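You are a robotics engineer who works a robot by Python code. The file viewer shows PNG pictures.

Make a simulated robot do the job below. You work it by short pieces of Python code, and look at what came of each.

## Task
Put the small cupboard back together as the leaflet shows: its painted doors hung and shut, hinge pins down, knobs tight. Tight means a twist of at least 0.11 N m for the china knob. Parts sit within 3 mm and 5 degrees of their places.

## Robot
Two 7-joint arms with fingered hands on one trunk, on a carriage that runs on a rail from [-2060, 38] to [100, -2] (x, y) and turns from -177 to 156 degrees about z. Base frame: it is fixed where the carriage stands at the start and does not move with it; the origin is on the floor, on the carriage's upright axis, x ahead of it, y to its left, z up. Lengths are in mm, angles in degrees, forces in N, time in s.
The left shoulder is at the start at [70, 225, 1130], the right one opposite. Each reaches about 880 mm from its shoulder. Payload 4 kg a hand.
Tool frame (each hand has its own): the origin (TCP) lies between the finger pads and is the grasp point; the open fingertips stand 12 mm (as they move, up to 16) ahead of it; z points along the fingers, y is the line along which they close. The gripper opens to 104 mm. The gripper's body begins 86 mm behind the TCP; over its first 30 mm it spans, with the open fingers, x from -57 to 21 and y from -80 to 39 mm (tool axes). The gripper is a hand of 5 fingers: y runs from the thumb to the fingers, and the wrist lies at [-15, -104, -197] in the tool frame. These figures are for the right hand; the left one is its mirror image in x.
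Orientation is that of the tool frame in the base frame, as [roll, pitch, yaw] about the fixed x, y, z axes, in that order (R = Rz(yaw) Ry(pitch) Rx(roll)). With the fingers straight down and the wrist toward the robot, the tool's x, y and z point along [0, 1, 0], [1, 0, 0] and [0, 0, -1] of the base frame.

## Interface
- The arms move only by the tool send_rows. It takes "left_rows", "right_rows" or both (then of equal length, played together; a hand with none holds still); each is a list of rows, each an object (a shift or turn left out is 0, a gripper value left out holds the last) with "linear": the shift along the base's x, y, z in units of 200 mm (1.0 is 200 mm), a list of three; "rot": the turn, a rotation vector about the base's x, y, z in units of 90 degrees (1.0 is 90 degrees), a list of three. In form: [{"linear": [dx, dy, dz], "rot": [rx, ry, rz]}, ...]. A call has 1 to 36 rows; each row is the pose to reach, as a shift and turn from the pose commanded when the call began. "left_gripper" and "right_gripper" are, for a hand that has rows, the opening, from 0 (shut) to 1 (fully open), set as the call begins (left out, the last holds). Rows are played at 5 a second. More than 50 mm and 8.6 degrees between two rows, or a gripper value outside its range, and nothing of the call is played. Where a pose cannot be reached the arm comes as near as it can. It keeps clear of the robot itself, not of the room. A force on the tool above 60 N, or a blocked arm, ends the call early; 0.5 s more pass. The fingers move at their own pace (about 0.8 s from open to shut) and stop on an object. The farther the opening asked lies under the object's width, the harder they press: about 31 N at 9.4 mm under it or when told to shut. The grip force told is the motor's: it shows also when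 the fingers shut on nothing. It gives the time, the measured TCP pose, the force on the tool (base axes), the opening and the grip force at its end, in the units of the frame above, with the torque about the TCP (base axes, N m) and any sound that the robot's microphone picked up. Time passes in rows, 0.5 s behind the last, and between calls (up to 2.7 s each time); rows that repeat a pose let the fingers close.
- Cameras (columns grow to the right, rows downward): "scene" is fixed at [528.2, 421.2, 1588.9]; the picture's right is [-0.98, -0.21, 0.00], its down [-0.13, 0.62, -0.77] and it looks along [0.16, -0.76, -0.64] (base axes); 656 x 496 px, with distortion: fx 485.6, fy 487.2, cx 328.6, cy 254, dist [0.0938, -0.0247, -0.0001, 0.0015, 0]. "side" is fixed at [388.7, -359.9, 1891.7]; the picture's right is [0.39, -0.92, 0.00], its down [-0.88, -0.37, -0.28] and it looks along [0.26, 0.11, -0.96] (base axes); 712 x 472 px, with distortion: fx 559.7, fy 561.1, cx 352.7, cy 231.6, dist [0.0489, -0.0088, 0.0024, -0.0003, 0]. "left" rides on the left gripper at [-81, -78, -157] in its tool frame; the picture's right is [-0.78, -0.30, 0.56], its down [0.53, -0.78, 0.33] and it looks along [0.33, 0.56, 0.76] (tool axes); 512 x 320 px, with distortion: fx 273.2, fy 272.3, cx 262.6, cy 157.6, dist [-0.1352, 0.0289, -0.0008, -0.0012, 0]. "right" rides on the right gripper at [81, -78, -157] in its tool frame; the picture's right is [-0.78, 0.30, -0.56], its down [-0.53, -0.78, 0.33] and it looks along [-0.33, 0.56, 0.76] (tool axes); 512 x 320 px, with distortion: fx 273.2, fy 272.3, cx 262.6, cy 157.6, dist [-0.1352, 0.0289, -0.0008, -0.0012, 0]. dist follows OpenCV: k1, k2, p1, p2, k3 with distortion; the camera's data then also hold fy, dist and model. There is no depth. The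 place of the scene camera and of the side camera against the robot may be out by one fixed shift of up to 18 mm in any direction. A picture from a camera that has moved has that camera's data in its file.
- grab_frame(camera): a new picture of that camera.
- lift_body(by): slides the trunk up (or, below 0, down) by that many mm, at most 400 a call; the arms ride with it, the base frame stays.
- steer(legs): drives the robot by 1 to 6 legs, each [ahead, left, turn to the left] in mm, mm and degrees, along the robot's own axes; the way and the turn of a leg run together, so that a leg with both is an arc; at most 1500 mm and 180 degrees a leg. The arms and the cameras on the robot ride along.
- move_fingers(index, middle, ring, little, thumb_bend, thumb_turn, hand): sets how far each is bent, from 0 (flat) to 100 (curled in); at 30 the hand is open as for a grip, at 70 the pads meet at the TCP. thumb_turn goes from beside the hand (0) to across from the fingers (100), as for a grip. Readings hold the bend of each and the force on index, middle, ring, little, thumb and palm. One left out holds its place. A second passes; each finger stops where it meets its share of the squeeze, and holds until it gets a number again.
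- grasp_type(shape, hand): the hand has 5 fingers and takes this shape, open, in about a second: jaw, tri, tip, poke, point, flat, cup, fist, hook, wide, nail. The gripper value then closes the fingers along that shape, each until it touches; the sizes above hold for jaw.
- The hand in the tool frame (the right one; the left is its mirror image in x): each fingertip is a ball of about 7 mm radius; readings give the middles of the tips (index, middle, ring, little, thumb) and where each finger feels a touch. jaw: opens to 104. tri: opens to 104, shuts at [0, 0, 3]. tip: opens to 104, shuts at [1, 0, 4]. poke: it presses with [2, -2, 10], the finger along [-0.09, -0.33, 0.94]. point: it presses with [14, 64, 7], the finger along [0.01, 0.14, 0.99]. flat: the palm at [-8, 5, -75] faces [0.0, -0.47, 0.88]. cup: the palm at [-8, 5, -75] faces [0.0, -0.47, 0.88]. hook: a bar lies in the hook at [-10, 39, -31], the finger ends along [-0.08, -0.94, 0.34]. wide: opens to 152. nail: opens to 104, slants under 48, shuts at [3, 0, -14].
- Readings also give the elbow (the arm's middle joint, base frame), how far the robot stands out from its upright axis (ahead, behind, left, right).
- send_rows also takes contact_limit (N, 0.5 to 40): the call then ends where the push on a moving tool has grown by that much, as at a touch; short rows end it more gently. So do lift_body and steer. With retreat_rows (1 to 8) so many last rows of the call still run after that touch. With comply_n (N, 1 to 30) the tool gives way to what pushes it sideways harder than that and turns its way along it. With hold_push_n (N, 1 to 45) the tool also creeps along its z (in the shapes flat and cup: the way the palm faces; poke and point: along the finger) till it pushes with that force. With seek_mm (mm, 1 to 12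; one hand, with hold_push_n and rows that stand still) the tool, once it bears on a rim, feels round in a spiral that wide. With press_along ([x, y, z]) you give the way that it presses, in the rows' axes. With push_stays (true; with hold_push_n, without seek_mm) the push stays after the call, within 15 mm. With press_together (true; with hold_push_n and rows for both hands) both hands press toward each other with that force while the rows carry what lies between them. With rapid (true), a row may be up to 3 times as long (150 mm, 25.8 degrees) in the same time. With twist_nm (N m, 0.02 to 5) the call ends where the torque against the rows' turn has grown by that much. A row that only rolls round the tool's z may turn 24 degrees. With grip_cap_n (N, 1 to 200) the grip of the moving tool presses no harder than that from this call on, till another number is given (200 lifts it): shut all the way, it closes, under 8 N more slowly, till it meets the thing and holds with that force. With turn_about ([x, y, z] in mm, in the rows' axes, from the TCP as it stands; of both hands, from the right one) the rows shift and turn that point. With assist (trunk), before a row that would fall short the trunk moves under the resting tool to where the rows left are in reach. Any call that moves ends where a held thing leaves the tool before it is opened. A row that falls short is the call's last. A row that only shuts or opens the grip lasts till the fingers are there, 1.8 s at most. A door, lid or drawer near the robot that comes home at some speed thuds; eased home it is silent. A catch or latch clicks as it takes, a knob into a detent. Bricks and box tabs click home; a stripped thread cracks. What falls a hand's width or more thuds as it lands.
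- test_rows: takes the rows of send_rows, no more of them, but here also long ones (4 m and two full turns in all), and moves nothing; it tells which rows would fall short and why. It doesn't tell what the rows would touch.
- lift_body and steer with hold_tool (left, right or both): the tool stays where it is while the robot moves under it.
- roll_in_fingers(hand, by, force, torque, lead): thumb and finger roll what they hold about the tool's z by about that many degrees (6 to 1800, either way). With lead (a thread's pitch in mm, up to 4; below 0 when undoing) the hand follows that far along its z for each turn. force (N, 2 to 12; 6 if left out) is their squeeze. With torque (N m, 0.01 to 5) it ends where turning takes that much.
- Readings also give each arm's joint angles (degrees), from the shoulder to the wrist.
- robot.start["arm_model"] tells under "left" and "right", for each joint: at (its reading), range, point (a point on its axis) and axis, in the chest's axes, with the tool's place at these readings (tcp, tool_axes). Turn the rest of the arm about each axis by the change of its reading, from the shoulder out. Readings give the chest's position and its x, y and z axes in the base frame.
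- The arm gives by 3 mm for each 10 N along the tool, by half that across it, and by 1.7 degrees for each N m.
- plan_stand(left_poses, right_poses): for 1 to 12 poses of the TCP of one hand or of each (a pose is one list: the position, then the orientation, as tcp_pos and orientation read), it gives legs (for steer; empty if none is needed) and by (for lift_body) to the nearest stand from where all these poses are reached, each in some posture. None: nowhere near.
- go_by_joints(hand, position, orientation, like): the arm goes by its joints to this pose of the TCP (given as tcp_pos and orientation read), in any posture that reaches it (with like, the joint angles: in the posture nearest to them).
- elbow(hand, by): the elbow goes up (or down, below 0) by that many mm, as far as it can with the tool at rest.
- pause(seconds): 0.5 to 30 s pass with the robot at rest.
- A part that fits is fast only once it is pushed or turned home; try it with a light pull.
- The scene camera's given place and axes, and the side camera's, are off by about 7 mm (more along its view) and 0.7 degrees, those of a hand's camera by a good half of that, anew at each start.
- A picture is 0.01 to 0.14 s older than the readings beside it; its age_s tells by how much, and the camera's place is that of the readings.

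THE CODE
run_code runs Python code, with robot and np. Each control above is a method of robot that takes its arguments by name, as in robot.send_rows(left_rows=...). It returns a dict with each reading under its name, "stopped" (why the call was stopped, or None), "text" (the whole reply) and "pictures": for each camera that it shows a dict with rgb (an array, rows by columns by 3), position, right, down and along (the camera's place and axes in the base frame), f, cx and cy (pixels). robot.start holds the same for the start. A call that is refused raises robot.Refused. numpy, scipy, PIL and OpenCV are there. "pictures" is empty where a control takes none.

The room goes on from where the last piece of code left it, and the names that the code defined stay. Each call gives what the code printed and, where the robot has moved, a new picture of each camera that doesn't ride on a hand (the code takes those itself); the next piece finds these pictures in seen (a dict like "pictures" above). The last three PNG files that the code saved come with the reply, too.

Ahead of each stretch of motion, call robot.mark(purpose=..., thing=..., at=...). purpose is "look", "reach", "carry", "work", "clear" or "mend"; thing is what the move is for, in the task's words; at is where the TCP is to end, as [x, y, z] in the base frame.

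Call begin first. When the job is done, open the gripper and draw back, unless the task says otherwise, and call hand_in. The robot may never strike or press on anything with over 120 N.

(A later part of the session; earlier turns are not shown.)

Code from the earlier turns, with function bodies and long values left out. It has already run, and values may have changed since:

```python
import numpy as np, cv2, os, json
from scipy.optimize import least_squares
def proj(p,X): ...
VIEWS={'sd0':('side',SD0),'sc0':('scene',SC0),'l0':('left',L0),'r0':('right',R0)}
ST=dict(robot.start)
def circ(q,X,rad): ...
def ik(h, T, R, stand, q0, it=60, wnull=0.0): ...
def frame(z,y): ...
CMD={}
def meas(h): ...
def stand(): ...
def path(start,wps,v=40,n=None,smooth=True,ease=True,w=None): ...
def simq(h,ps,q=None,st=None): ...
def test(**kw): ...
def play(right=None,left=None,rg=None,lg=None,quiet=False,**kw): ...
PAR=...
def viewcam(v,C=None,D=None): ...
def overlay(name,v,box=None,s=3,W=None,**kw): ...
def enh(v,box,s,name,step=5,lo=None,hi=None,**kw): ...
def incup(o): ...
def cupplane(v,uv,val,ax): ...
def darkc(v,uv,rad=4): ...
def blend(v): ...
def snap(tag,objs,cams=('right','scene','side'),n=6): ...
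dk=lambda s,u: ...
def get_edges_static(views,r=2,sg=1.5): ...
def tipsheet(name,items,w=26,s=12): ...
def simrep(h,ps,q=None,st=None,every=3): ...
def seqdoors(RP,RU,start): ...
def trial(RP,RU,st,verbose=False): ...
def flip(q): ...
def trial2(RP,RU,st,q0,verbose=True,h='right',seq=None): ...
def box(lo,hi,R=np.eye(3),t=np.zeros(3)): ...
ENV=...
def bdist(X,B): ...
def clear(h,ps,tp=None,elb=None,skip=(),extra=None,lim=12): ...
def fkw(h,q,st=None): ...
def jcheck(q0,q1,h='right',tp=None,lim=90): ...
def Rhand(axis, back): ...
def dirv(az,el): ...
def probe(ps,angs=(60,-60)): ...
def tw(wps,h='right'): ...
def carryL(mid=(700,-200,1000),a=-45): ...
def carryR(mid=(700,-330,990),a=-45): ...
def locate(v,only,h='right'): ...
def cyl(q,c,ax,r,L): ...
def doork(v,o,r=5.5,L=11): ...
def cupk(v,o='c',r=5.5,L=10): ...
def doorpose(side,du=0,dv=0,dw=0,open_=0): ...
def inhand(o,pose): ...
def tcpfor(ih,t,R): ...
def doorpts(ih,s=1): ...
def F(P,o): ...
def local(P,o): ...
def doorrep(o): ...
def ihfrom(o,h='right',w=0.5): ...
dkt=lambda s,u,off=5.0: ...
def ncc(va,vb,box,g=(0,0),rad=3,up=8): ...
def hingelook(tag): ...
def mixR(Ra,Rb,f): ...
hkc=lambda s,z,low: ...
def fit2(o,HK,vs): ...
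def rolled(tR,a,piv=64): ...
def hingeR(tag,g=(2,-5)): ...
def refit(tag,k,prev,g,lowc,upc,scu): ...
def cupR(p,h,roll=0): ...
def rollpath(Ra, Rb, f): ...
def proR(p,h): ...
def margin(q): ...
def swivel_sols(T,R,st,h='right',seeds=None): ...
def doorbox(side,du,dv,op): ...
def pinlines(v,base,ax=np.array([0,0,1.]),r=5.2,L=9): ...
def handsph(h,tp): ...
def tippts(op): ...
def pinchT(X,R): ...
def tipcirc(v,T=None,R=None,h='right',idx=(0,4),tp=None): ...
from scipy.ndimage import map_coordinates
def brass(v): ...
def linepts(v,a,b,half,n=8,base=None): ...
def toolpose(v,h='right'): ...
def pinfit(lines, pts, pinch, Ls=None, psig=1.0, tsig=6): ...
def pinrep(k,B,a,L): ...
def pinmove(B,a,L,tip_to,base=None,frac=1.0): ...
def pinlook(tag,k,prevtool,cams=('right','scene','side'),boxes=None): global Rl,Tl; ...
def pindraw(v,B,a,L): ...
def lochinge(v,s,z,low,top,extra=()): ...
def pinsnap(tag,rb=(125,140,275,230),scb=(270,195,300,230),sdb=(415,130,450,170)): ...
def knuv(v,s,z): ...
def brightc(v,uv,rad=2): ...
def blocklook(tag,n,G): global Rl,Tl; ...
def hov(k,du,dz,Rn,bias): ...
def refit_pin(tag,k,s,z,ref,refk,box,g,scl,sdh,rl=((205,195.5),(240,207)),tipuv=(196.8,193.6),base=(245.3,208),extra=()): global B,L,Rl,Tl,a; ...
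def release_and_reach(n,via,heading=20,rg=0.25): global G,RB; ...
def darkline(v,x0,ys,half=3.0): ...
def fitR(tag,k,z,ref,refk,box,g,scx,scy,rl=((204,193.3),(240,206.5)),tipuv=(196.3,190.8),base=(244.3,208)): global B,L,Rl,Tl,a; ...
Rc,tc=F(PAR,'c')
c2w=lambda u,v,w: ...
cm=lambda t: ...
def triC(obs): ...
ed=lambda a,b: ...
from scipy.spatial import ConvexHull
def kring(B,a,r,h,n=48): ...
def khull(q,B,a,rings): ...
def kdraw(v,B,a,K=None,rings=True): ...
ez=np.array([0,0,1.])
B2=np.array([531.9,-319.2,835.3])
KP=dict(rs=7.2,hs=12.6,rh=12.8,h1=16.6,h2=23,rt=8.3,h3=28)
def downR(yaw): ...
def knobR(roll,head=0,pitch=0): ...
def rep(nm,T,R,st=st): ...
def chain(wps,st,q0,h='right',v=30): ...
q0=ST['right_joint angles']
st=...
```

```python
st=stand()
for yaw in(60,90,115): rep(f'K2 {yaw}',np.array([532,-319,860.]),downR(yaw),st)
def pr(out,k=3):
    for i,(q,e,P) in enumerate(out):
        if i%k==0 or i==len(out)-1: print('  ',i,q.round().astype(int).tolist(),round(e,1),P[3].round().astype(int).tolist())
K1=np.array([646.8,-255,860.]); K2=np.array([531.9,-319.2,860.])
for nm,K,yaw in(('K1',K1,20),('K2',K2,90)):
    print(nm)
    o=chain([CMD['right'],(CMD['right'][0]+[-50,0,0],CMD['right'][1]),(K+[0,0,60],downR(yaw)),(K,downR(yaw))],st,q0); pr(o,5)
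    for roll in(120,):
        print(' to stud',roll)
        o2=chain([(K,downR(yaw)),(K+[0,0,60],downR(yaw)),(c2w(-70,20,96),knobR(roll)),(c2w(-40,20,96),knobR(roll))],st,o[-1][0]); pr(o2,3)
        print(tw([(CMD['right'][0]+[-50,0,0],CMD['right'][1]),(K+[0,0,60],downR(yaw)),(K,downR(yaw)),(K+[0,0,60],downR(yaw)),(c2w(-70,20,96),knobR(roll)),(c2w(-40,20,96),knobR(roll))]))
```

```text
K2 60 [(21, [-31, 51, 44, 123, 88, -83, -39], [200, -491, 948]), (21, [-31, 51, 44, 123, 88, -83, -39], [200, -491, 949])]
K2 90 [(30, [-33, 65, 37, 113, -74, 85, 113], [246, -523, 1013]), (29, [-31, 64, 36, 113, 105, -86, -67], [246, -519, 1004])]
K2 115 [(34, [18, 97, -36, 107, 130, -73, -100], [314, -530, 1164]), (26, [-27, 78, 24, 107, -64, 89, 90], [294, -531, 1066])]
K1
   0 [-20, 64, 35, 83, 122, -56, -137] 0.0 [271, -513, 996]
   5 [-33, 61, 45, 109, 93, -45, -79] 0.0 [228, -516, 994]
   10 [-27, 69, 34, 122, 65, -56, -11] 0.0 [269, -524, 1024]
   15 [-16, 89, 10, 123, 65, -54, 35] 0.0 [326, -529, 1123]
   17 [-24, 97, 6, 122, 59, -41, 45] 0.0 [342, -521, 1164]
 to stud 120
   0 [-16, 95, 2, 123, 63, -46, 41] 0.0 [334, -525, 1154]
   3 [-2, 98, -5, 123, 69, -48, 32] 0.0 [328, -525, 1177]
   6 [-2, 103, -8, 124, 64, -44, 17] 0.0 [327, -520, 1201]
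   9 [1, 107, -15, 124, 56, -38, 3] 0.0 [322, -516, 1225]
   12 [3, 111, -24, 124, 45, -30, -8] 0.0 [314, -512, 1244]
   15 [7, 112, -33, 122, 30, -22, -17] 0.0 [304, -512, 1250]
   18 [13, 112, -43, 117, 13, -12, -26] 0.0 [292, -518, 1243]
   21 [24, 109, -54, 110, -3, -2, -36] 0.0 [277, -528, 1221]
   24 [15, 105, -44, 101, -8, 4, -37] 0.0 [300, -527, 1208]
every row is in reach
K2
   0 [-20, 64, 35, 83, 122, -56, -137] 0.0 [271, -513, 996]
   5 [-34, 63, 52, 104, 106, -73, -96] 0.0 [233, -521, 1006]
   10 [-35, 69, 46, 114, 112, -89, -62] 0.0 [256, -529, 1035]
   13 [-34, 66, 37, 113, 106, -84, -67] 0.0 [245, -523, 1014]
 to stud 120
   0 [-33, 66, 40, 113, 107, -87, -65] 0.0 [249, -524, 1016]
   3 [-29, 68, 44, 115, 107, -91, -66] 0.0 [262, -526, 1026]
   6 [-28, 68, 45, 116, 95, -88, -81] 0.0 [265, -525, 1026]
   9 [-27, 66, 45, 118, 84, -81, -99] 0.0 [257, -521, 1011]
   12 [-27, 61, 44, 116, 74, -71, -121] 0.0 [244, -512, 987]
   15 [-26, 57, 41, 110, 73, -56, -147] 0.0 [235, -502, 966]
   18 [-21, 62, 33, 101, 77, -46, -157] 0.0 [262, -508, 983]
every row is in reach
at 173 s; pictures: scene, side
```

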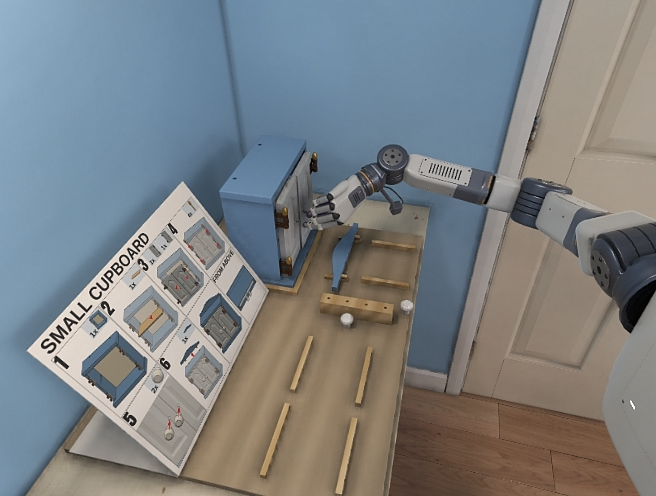

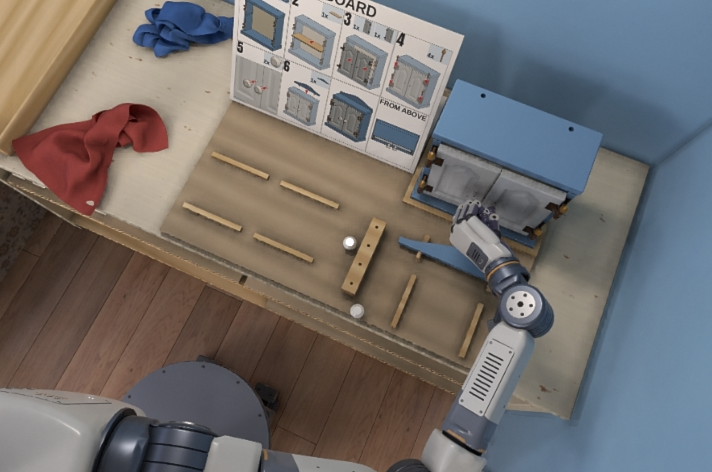

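```python
ENV['studR']=box((-23,-22.5,93),(-12,-17,99),Rc,tc); ENV['studL']=box((-23,17,93),(-12,22.5,99),Rc,tc)
T0,R0=CMD['right']
RK2=downR(100); K2=np.array([531.9,-319.2,859.6])
ps1=[(T0+Rc@np.array(d_),R0) for d_ in [(-2,0,-1),(-8,0,-1.5),(-20,1,0)]]
ps2=path(ps1[-1],[(T0+[-70,15,8],mixR(R0,RK2,0.12)),(K2+[40,-25,70],mixR(R0,RK2,0.85)),(K2+[0,0,24],RK2)],v=36)
print(len(ps2),clear('right',ps1+ps2,tp=tippts(36)))
test(right=ps1+ps2)
```

```text
12 {'studL': (6.2, 'idx', 0), 'doorRs': (11.5, 'th', 0), 'studR': (4.6, 'th', 0)}
every row is in reach
right fingertips at the last pose, as now bent (base frame): [[526.0, -302.0, 882.0], [540.0, -322.0, 933.0], [556.0, -322.0, 941.0], [568.0, -321.0, 948.0], [536.0, -336.0, 883.0]]
at 173 s; pictures: scene, side
```

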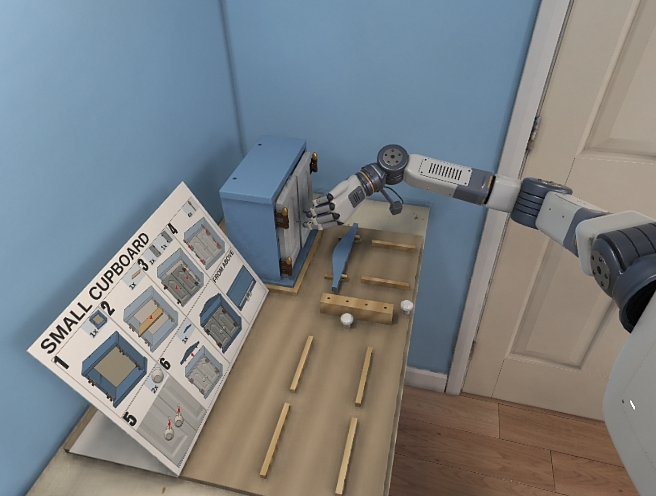

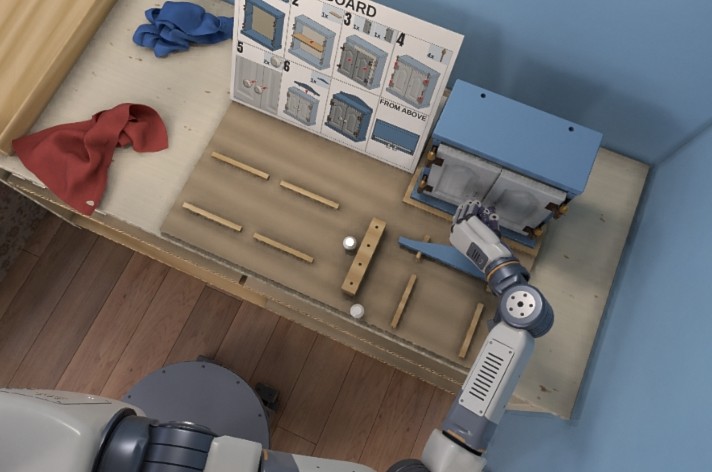

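```python
robot.mark(purpose='clear',thing='right door',at=[float(x) for x in ps1[-1][0]])
r=play(right=ps1)
ps2=path(CMD['right'],[(T0+[-70,15,8],mixR(R0,RK2,0.12)),(K2+[40,-25,70],mixR(R0,RK2,0.85)),(K2+[0,0,24],RK2)],v=34)
robot.mark(purpose='reach',thing='china knob',at=[float(x) for x in K2])
r=play(right=ps2,rg=0.35)
print(ST['right_fingertips'])
vs=snap('73','ck'); print(cm('73'))
T,R=meas('right'); B2=np.array([531.9,-319.2,836.3])
enh('r73',(150,120,330,280),6,'a.png',lo=0,hi=220,lines=kdraw('r73',B2,ez)+tipcirc('r73'))
enh('sd73',(410,130,590,260),6,'b.png',lo=10,hi=200)
enh('sc73',(385,275,430,325),18,'c.png',lo=10,hi=220,lines=kdraw('sc73',B2,ez,rings=False)+tipcirc('sc73'))
```

```text
right t 174.3 stopped: None | tcp [ 755.4 -455.6  945.8] err [-1.7  0.2  2. ] [0.1 0.  0.1] | F [1.1, -0.3, 0.5] M [-0.02, 0.02, -0.01] | w 19.2 0.1 [0.1, 0.1, 0.0, 0.0, 0.0, 0.0] 
    q [-20.9, 65.4, 35.4, 82.8, 123.6, -55.0, -137.6] elbow [271.7, -511.4, 1001.8] chest z 1130.9
   * right joints allow a turn about the tool's z of : [160.0, -140.0]
right t 177.2 stopped: None | tcp [ 531.3 -319.9  882.5] err [-0.6 -0.7 -1.1] [ 0.3 -0.   0.1] | F [0.7, -0.6, 0.0] M [-0.03, -0.02, 0.01] | w 35.1 0.0 [0.1, 0.0, 0.0, 0.0, 0.1, 0.0] 
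    q [-46.0, 74.9, 46.1, 110.8, 116.1, -83.9, -76.9] elbow [266.6, -532.7, 1068.0] chest z 1129.2
   * right joints allow a turn about the tool's z of : [100.0, -130.0]
[[-0.2, 25.1, 4.1], [-9.2, -4.5, -47.5], [-24.6, -6.8, -54.7], [-37.0, -7.8, -61.1], [0.4, -25.2, 2.9]]
[(array([ 0.1 , -0.36], dtype=float32), 0.954), (array([ 0.15, -0.31], dtype=float32), 0.956), (array([-0.6 ,  0.02], dtype=float32), 0.937)]
at 177 s; pictures: scene, side, a.png, b.png, c.png
```

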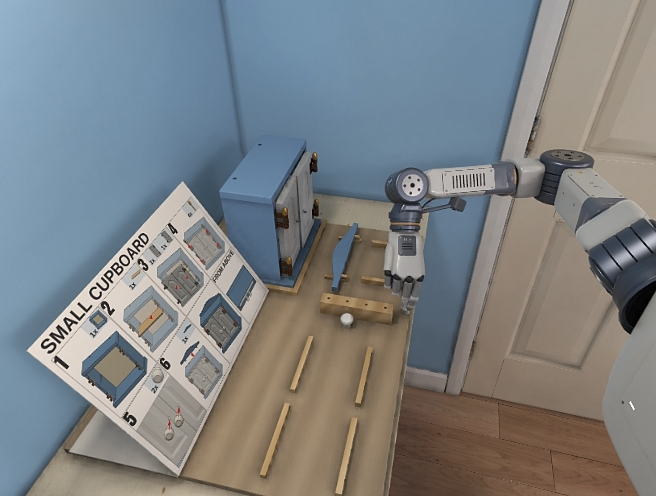

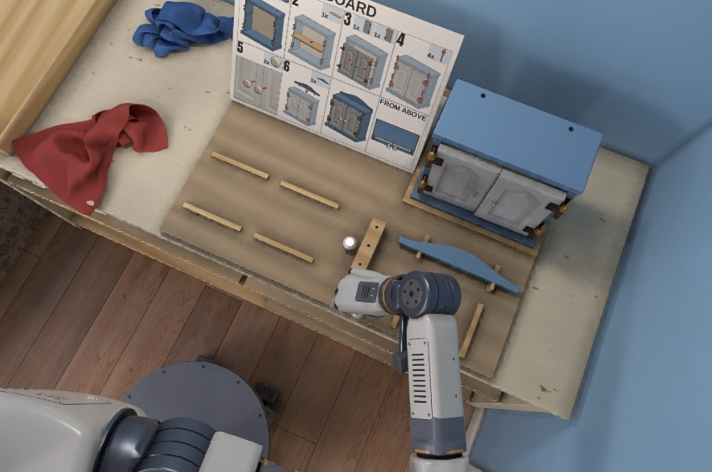

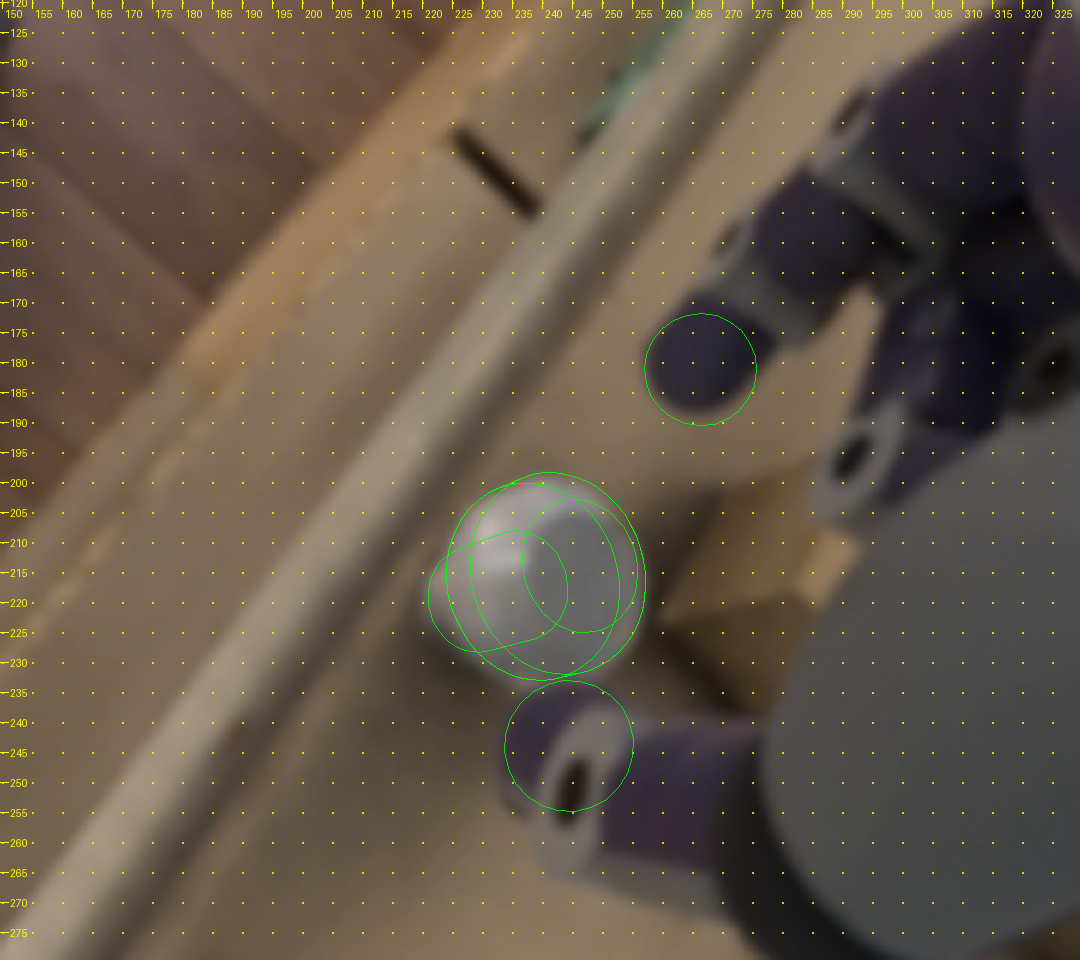

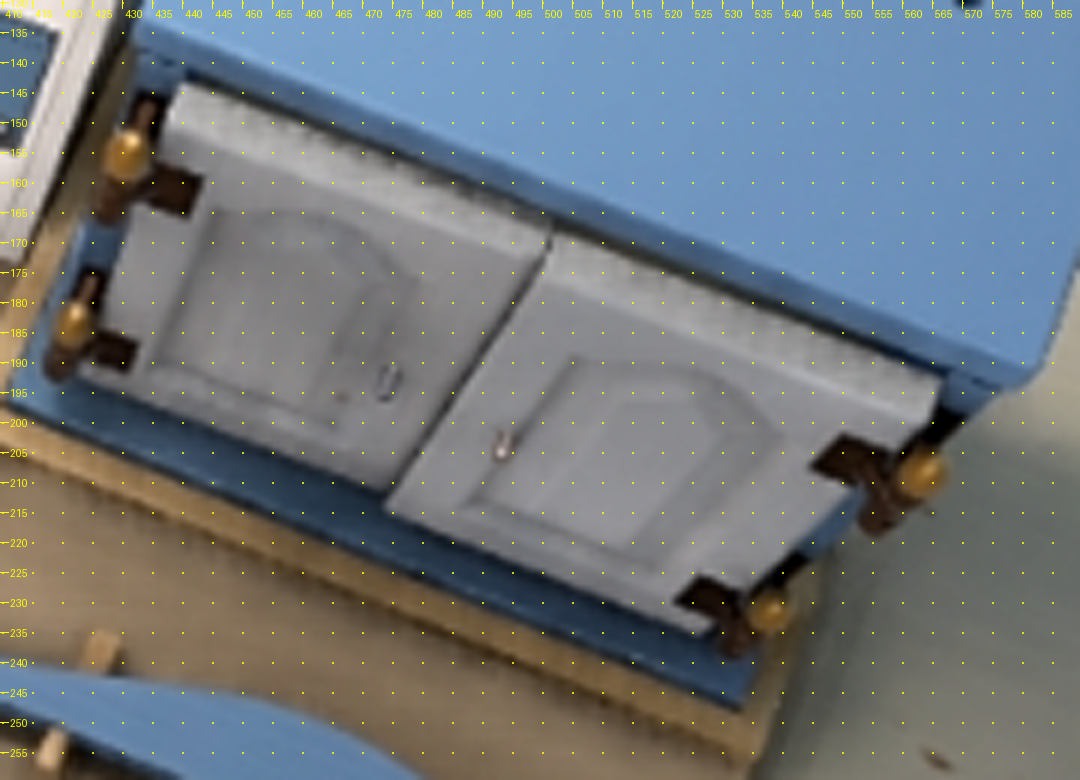

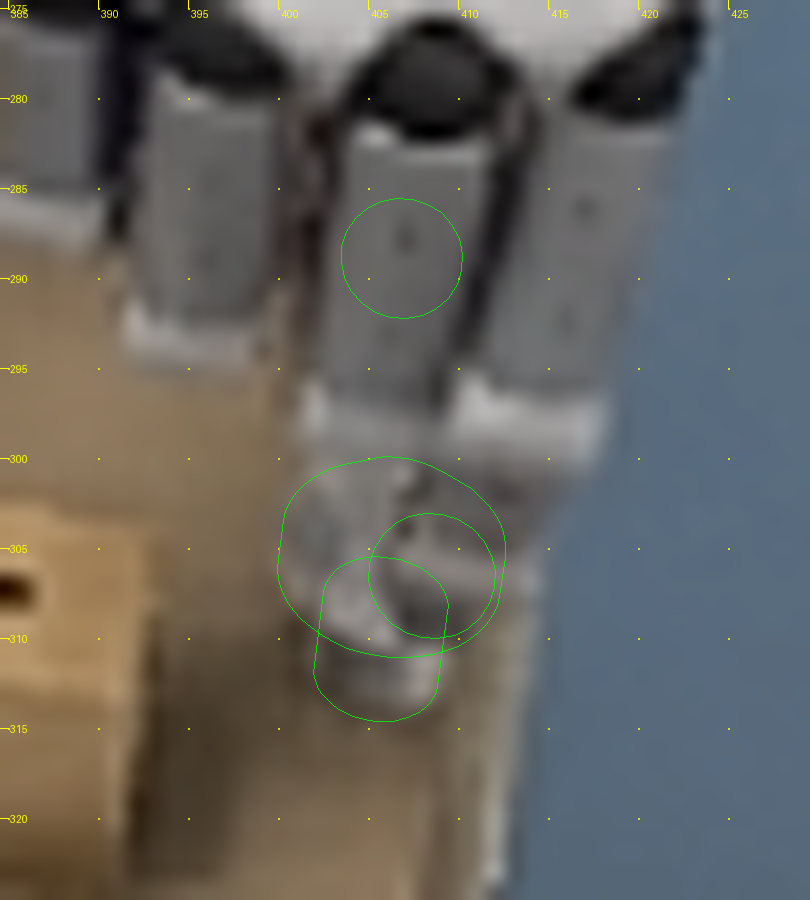

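```python
from matplotlib.path import Path as MPath
import cv2
from scipy.ndimage import gaussian_filter
def sdpoly(P,poly): # signed distance (+ outside)
    c=poly[:-1].astype(np.float32).reshape(-1,1,2); return -np.array([cv2.pointPolygonTest(c,(float(x),float(y)),True) for x,y in P])
def sdconv(P,poly):
    A=poly[:-1]; D=poly[1:]-A; L=np.linalg.norm(D,axis=1); ok=L>1e-9; A,D,L=A[ok],D[ok],L[ok]
    t=np.clip(((P[:,None]-A)*D).sum(2)/L**2,0,1); d=np.linalg.norm(P[:,None]-A-t[...,None]*D,axis=2).min(1)
    cr=D[:,0]*(P[:,None,1]-A[:,1])-D[:,1]*(P[:,None,0]-A[:,0]); ins=(cr>=0).all(1)|(cr<=0).all(1); return np.where(ins,-d,d)
def koutl(q,B,a,K=None):
    K=K or KP
    return [khull(q,B,a,[(K['rs'],0),(K['rs'],K['hs'])]),khull(q,B,a,[(K['rs'],K['hs']),(K['rh']-0.3,K['h1']),(K['rh']+0.2,K['h2']),(K['rt'],K['h3'])])]
def kedges(v,B,a,rad=3,excl=(),step=1.5,chan=2,minc=2.0,sign=1):
    q=viewcam(v); O=koutl(q,B,a); g=gaussian_filter(VIEWS[v][1]['rgb'].astype(float)[...,chan],0.5); out=[]
    for j,poly in enumerate(O):
        S=np.r_[0,np.cumsum(np.linalg.norm(np.diff(poly,axis=0),axis=1))]; s=np.arange(0,S[-1],step)
        f=lambda s: np.c_[np.interp(s%S[-1],S,poly[:,0]),np.interp(s%S[-1],S,poly[:,1])]
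        P=f(s); D=f(s+0.7)-f(s-0.7); N=np.c_[D[:,1],-D[:,0]]; N/=np.linalg.norm(N,axis=1)[:,None]; N*=np.sign(((P-poly.mean(0))*N).sum(1))[:,None]
        ok=sdconv(P,O[1-j])>(1.5 if j==0 else 0.8)
        for e in excl: ok&=sdconv(P,e)>1.5
        for p,n in zip(P[ok],N[ok]):
            t=np.arange(-rad,rad+0.01,0.125); X=p+t[:,None]*n; val=map_coordinates(g,[X[:,1],X[:,0]],order=3,prefilter=False); d=-np.gradient(val,t)*sign if sign else np.abs(np.gradient(val,t)); i=d.argmax()
            if 1<i<len(t)-2 and d[i]>minc: out.append((*X[i],j))
    return np.array(out).reshape(-1,3)
def kres(v,E,B,a,q=None):
    O=koutl(q or viewcam(v),B,a); r=np.zeros(len(E))
    for j in(0,1):
        m=E[:,2]==j
        if m.any(): r[m]=sdconv(E[m,:2],O[j])
    return r
def dots(P): return [np.array([[x-0.15,y],[x+0.15,y]]) for x,y in P[:,:2]]
def thumbex(v):
    q=viewcam(v); T,R=toolpose(v); tp=np.array(ST['right_fingertips'],float); out=[]
    for i,dd in((4,[0,-8,-12]),(0,[0,6,-12])):
        P=np.vstack([circ(q,T+R@tp[i],7.5),circ(q,T+R@(tp[i]+dd),9)]); H=ConvexHull(P); out.append(P[np.r_[H.vertices,H.vertices[0]]])
    return out
Tl,Rl=locate('r73',only='k') if True else None
B=B2.copy()
for it in range(3):
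    E=kedges('r73',B,ez,rad=3 if it==0 else 2,excl=thumbex('r73'))
    s=least_squares(lambda x: np.r_[kres('r73',E,x[:3],ez)-x[3],(x[2]-836.3)/0.5,x[3]/0.5],np.r_[B,0],loss='soft_l1',f_scale=0.4,diff_step=None,x_scale=1); B=s.x[:3]
print(s.x,len(E),np.std(s.fun)); print('in tool',Rl.T@(B+ez*19.8-Tl))
enh('r73',(210,185,275,250),14,'a.png',lo=0,hi=200,lines=koutl(viewcam('r73'),B,ez)+dots(E))
overlay('b.png','r73',s=2)
```

```text
located [ 530.76 -317.98  883.09] cmd [ 531.9 -319.2  883.6] read [531.3, -319.9, 882.5] rot vs cmd [ 0.29 -0.05  0.2 ] VD [ 0.4  -1.23  0.17 -0.07 -0.02  0.06]
[ 531.67241203 -318.93494997  836.31044626    0.22691062] 55 0.19082174698379473
in tool [-0.68275699 -1.22626484 26.97996852]
at 177 s; pictures: a.png, b.png
```

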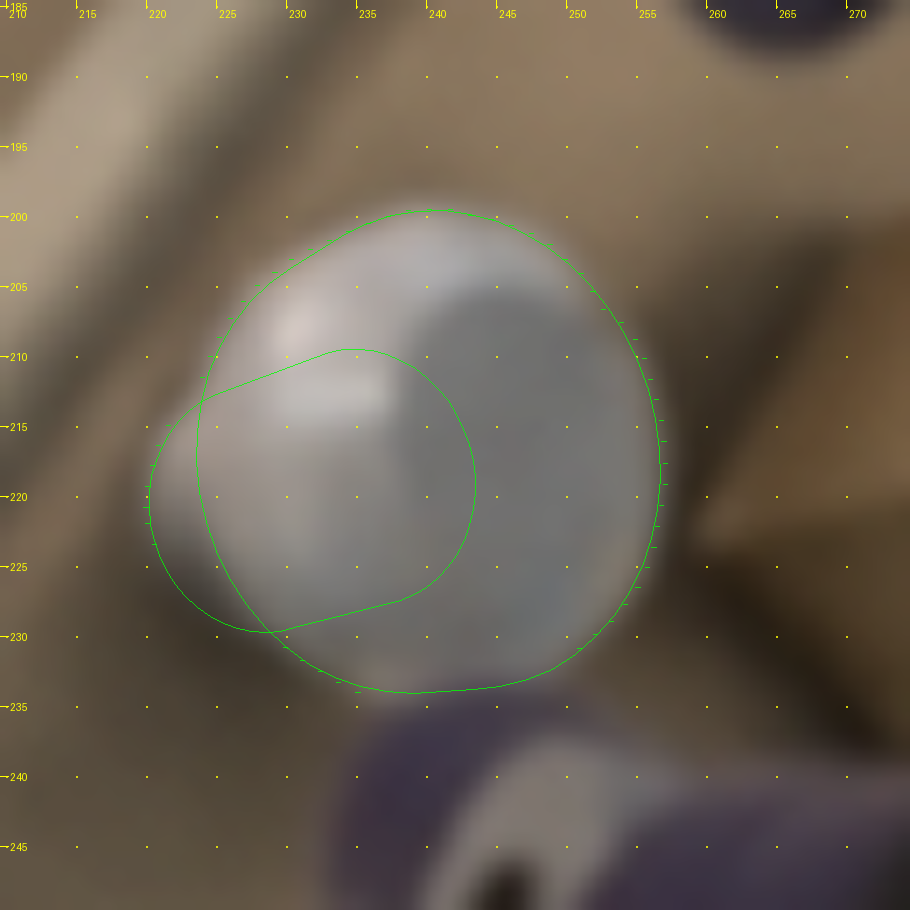

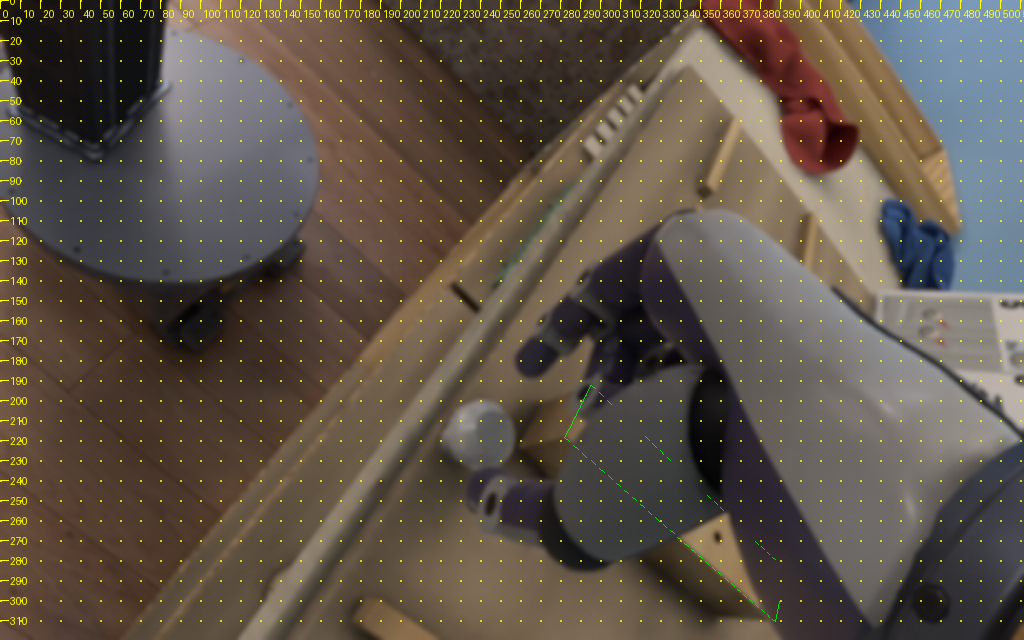

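```python
T0,R0=CMD['right']; Bk=B.copy()
Tn=T0+Rl@np.array([-0.9,-0.6,23.3])
robot.mark(purpose='reach',thing='china knob',at=[float(x) for x in Tn])
r=play(right=path(CMD['right'],[(Tn,R0)],n=5))
vs=snap('74','ck')
Tl,Rl=locate('r74',only='k')
def kfit_up(v,B,z0=836.3,zs=0.5):
    for it in range(3):
        E=kedges(v,B,ez,rad=3 if it==0 else 2,excl=thumbex(v))
        s=least_squares(lambda x: np.r_[kres(v,E,x[:3],ez)-x[3],(x[2]-z0)/zs,(x[3]-0.2)/0.3],np.r_[B,0],loss='soft_l1',f_scale=0.4); B=s.x[:3]
    Tl,Rl=toolpose(v); print(s.x.round(2),len(E),np.std(s.fun).round(2),'band in tool',(Rl.T@(B+ez*19.8-Tl)).round(2)); return B,E
B,E=kfit_up('r74',Bk)
enh('r74',(215,160,300,265),9,'a.png',lo=0,hi=200,lines=koutl(viewcam('r74'),B,ez)+dots(E)+tipcirc('r74',Tl,Rl))
enh('sc74',(385,285,430,325),18,'c.png',lo=10,hi=220,lines=kdraw('sc74',B,ez,rings=False)+tipcirc('sc74',Tl,Rl))
```

```text
right t 178.5 stopped: None | tcp [ 533.2 -320.2  860.8] err [ 0.3 -0.7  0.5] [ 0.3 -0.   0.1] | F [-0.4, 0.3, 0.4] M [-0.06, 0.03, 0.01] | w 35.1 0.1 [0.1, 0.1, 0.1, 0.1, 0.1, 0.0] 
    q [-46.3, 75.1, 42.5, 109.7, 115.3, -80.8, -79.4] elbow [266.6, -532.7, 1068.0] chest z 1129.2
   * right joints allow a turn about the tool's z of : [110.0, -130.0]
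located [ 533.61 -319.35  861.88] cmd [ 532.91 -319.51  860.3 ] read [533.2, -320.2, 860.8] rot vs cmd [ 0.27 -0.11  0.21] VD [ 0.53 -0.57  0.04 -0.03 -0.03  0.03]
[ 533.45 -319.15  836.32    0.39] 71 0.44 band in tool [0.14 0.2  5.76]
at 179 s; pictures: scene, side, a.png, c.png
```

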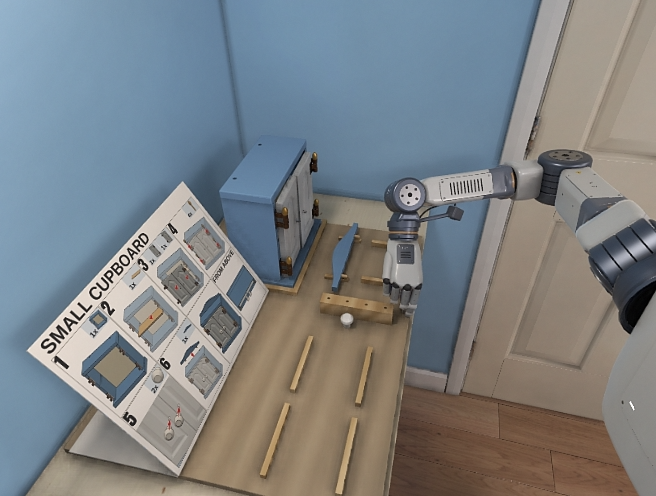

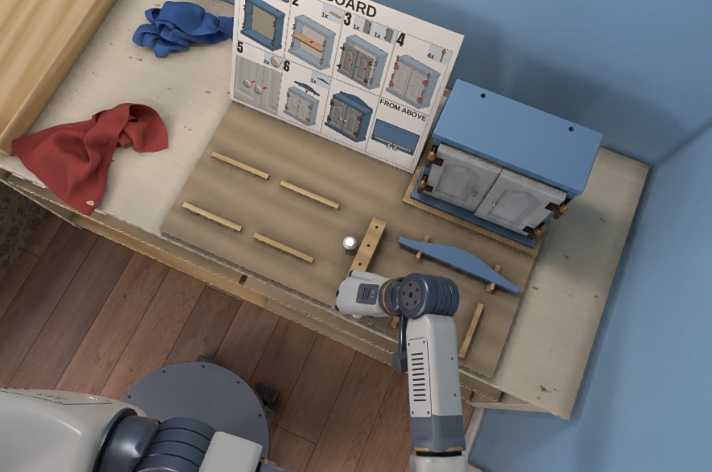

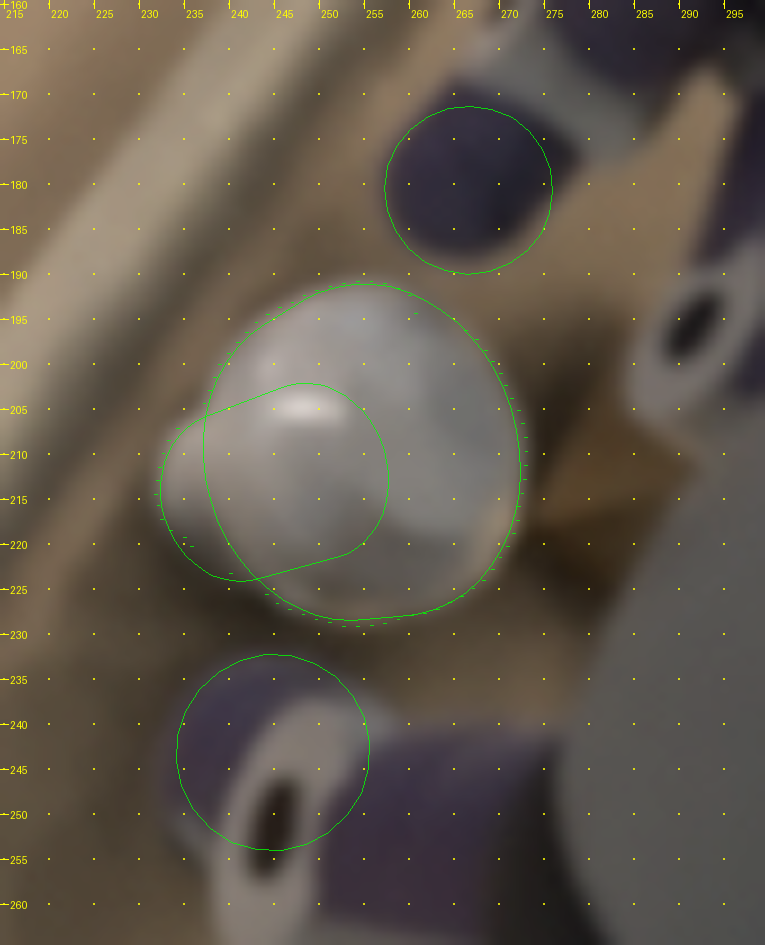

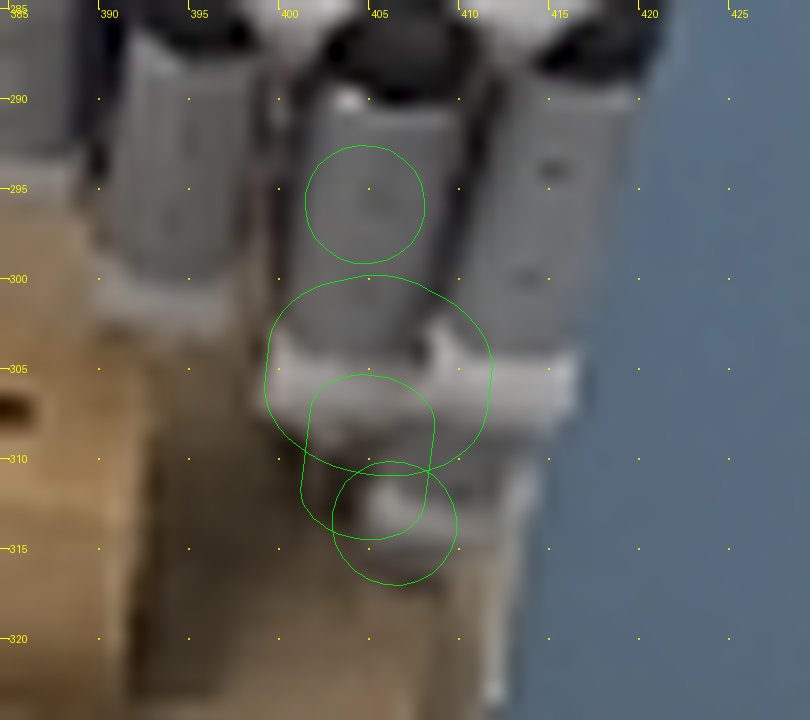

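```python
T0,R0=CMD['right']
Tn=T0+np.array([0,0,-0.6])
robot.mark(purpose='reach',thing='china knob',at=[float(x) for x in Tn])
r=play(right=[(Tn,R0)]*4,rg=0.0,grip_cap_n=7)
print(ST['right_fingertips'])
vs=snap('75','ck')
def kfit_tool(v,C,a,sa=3.0,sz=1.0,excl=None,draw=True,rad=3):
    # C: band centre in tool; a: axis (base->top) in tool
    Tl,Rl=toolpose(v); tp=np.array(ST['right_fingertips'],float); zc=(tp[0,2]+tp[4,2])/2; mid=(tp[0]+tp[4])/2
    x=np.r_[C,a[0]/-a[2],a[1]/-a[2],0.25]
    def un(x):
        a=np.array([x[3],x[4],-1.]); a/=np.linalg.norm(a); return Tl+Rl@(x[:3]-19.8*a),Rl@a,a
    for it in range(3):
        B,aw,_=un(x); E=kedges(v,B,aw,rad=rad if it==0 else 1.5,excl=thumbex(v)[:1] if excl is None else excl)
        s=least_squares(lambda x: np.r_[(kres(v,E,*un(x)[:2])-x[5])/0.6,(x[1]-mid[1]+0.3)/0.5,(x[2]-zc-0.8)/sz,x[3:5]/np.radians(sa),(x[5]-0.25)/0.3],x,loss='soft_l1',f_scale=1.0); x=s.x
    B,aw,a=un(x); print('band in tool',x[:3].round(2),'mouth in tool',(x[:3]-19.8*a).round(2),'tilt of mouth dir (x,y) deg',np.degrees(-a[:2]).round(1),'n',len(E),'off',x[5].round(2),'rms',np.std(s.fun[:len(E)]*0.6).round(2))
    if draw: enh(v,(215,165,295,260),10,'a.png',lo=0,hi=200,lines=koutl(viewcam(v),B,aw)+dots(E)+tipcirc(v,Tl,Rl))
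    return x[:3],a
Ck,ak=kfit_tool('r75',np.array([0.5,0,4.5]),np.array([0,0,-1.]))
```

```text
right t 180.3 stopped: None | tcp [ 533.2 -320.2  861. ] err [ 0.3 -0.7  1.3] [ 0.3 -0.1  0.1] | F [0.2, -0.6, -0.4] M [0.0, 0.03, -0.01] | w 18.6 7.3 [6.4, 0.0, 0.0, 0.0, 6.4, 0.0] 
    q [-46.2, 75.1, 42.5, 109.7, 115.3, -80.8, -79.4] elbow [266.6, -532.7, 1068.0] chest z 1129.2
   * left_mean force : [-0.15, -0.07, 0.08]
   * right_mean force : [-0.08, 0.21, 0.15]
   * right_touch : [[-0.5, 10.9, 4.2], None, None, None, [0.0, -13.4, 3.3]]
   * right joints allow a turn about the tool's z of : [110.0, -130.0]
[[0.1, 15.5, 3.8], [-8.4, -4.3, -53.9], [-24.3, -6.8, -62.1], [-35.2, -8.2, -68.2], [0.2, -19.6, 2.6]]
band in tool [ 1.19 -2.36  4.17] mouth in tool [ 1.39 -1.96 23.97] tilt of mouth dir (x,y) deg [0.6 1.2] n 59 off 0.22 rms 0.37
at 180 s; pictures: scene, side, a.png
```

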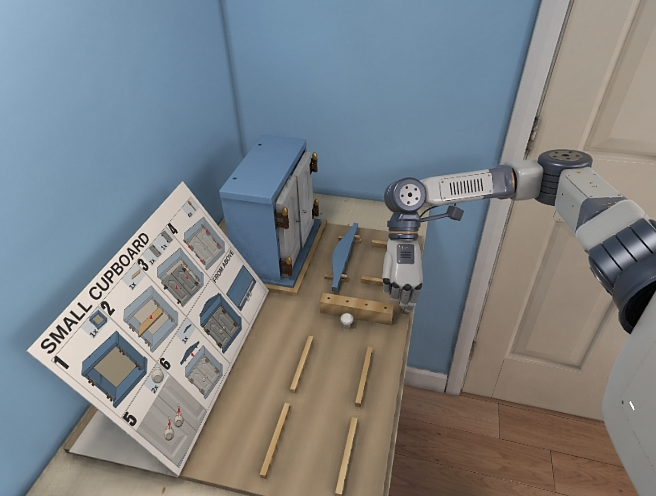

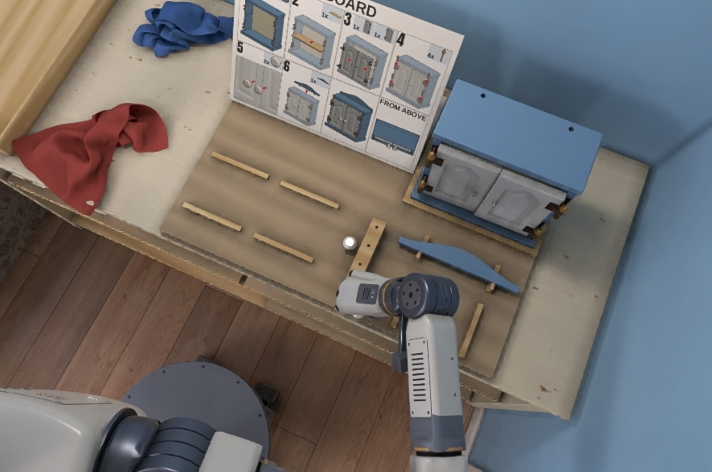

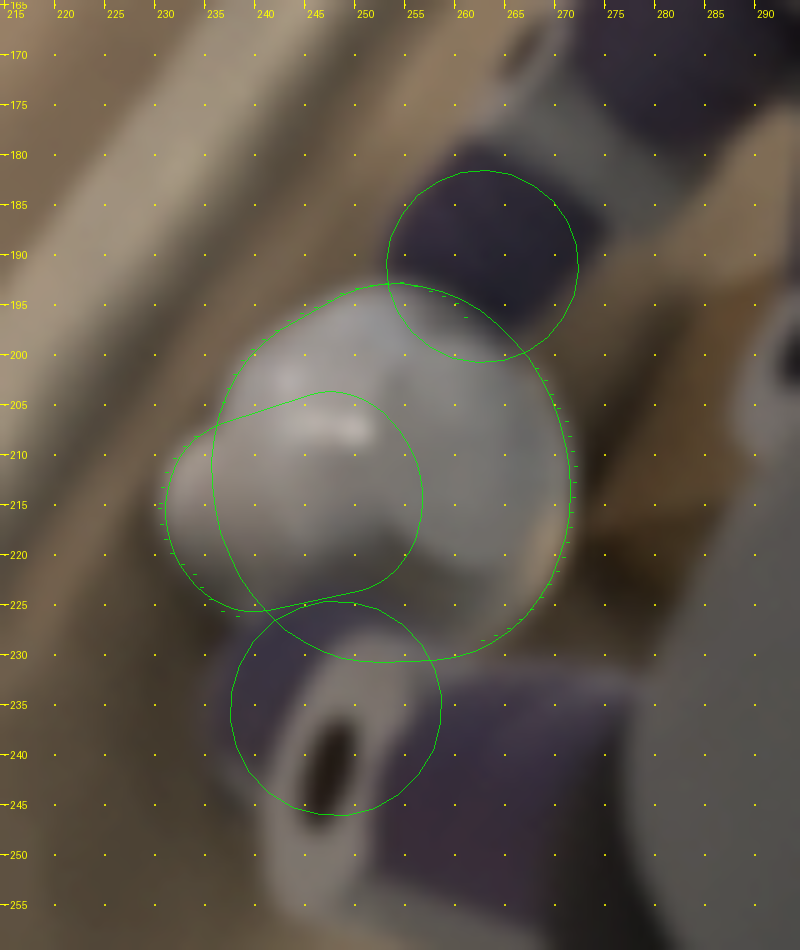

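```python
enh('sc73',(290,205,312,228),36,'a.png',lo=40,hi=200)
enh('sd73',(467,186,501,212),28,'b.png',lo=40,hi=200)
T0,R0=CMD['right']
for roll in(105,115,125):
    Rk=knobR(roll); Tk=c2w(-32,20,95.8)-Rk@(Ck-19.8*ak)
    ps=path(CMD['right'],[(T0+[0,0,30],R0),(T0+[30,-20,85],mixR(R0,Rk,0.2)),(Tk+[-60,0,10],mixR(R0,Rk,0.92)),(Tk,Rk)],v=30)
    print(roll,len(ps),clear('right',ps,skip=('k2',)),tw(ps))
    o=simq('right',ps); pr(o,4)
for roll in(150,165,180): print(roll,clear('right',[(c2w(-40,20,96),knobR(roll))],lim=25))
```

```text
105 19 {} every row is in reach
   0 [-43, 75, 42, 110, 115, -83, -77] 0.0 [267, -535, 1064]
   4 [-33, 75, 49, 116, 105, -93, -82] 0.0 [278, -533, 1060]
   8 [-31, 68, 52, 121, 86, -92, -103] 0.0 [257, -528, 1028]
   12 [-32, 59, 53, 122, 70, -80, -130] 0.0 [224, -514, 987]
   16 [-29, 60, 41, 113, 62, -55, -151] 0.0 [235, -512, 983]
   18 [-28, 64, 35, 108, 62, -47, -152] 0.0 [251, -518, 1000]
115 18 {} every row is in reach
   0 [-43, 75, 42, 110, 115, -83, -77] 0.0 [267, -535, 1064]
   4 [-33, 73, 50, 116, 104, -92, -83] 0.0 [272, -532, 1052]
   8 [-31, 65, 54, 121, 86, -89, -106] 0.0 [245, -523, 1011]
   12 [-31, 55, 53, 120, 73, -75, -135] 0.0 [216, -504, 968]
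   16 [-24, 59, 38, 107, 70, -51, -155] 0.0 [245, -505, 971]
   17 [-24, 60, 36, 106, 71, -48, -156] 0.0 [249, -508, 977]
125 18 {} every row is in reach
   0 [-43, 75, 42, 110, 115, -83, -77] 0.0 [267, -535, 1064]
   4 [-33, 72, 50, 116, 104, -91, -82] 0.0 [266, -531, 1044]
   8 [-31, 62, 55, 120, 88, -88, -106] 0.0 [238, -519, 999]
   12 [-28, 53, 54, 117, 78, -74, -136] 0.0 [214, -496, 954]
   16 [-20, 54, 39, 105, 77, -53, -157] 0.0 [247, -491, 948]
   17 [-19, 55, 37, 103, 78, -51, -159] 0.0 [251, -493, 951]
150 {'doorL': (16.2, 'idx', 0), 'studL': (10.8, 'idx', 0), 'doorRs': (17.7, 'th', 0), 'studR': (18.5, 'th', 0)}
165 {'bat2': (15.1, 'cam', 0), 'doorL': (16.2, 'idx', 0), 'studL': (11.2, 'idx', 0), 'doorRs': (17.5, 'th', 0), 'studR': (16.1, 'th', 0)}
180 {'table': (20.5, 'cam', 0), 'board': (6.5, 'cam', 0), 'bat2': (-6.4, 'cam', 0), 'doorL': (16.2, 'idx', 0), 'studL': (11.5, 'idx', 0), 'doorRs': (17.5, 'th', 0), 'studR': (15.6, 'th', 0)}
at 180 s; pictures: scene, side, a.png, b.png
```

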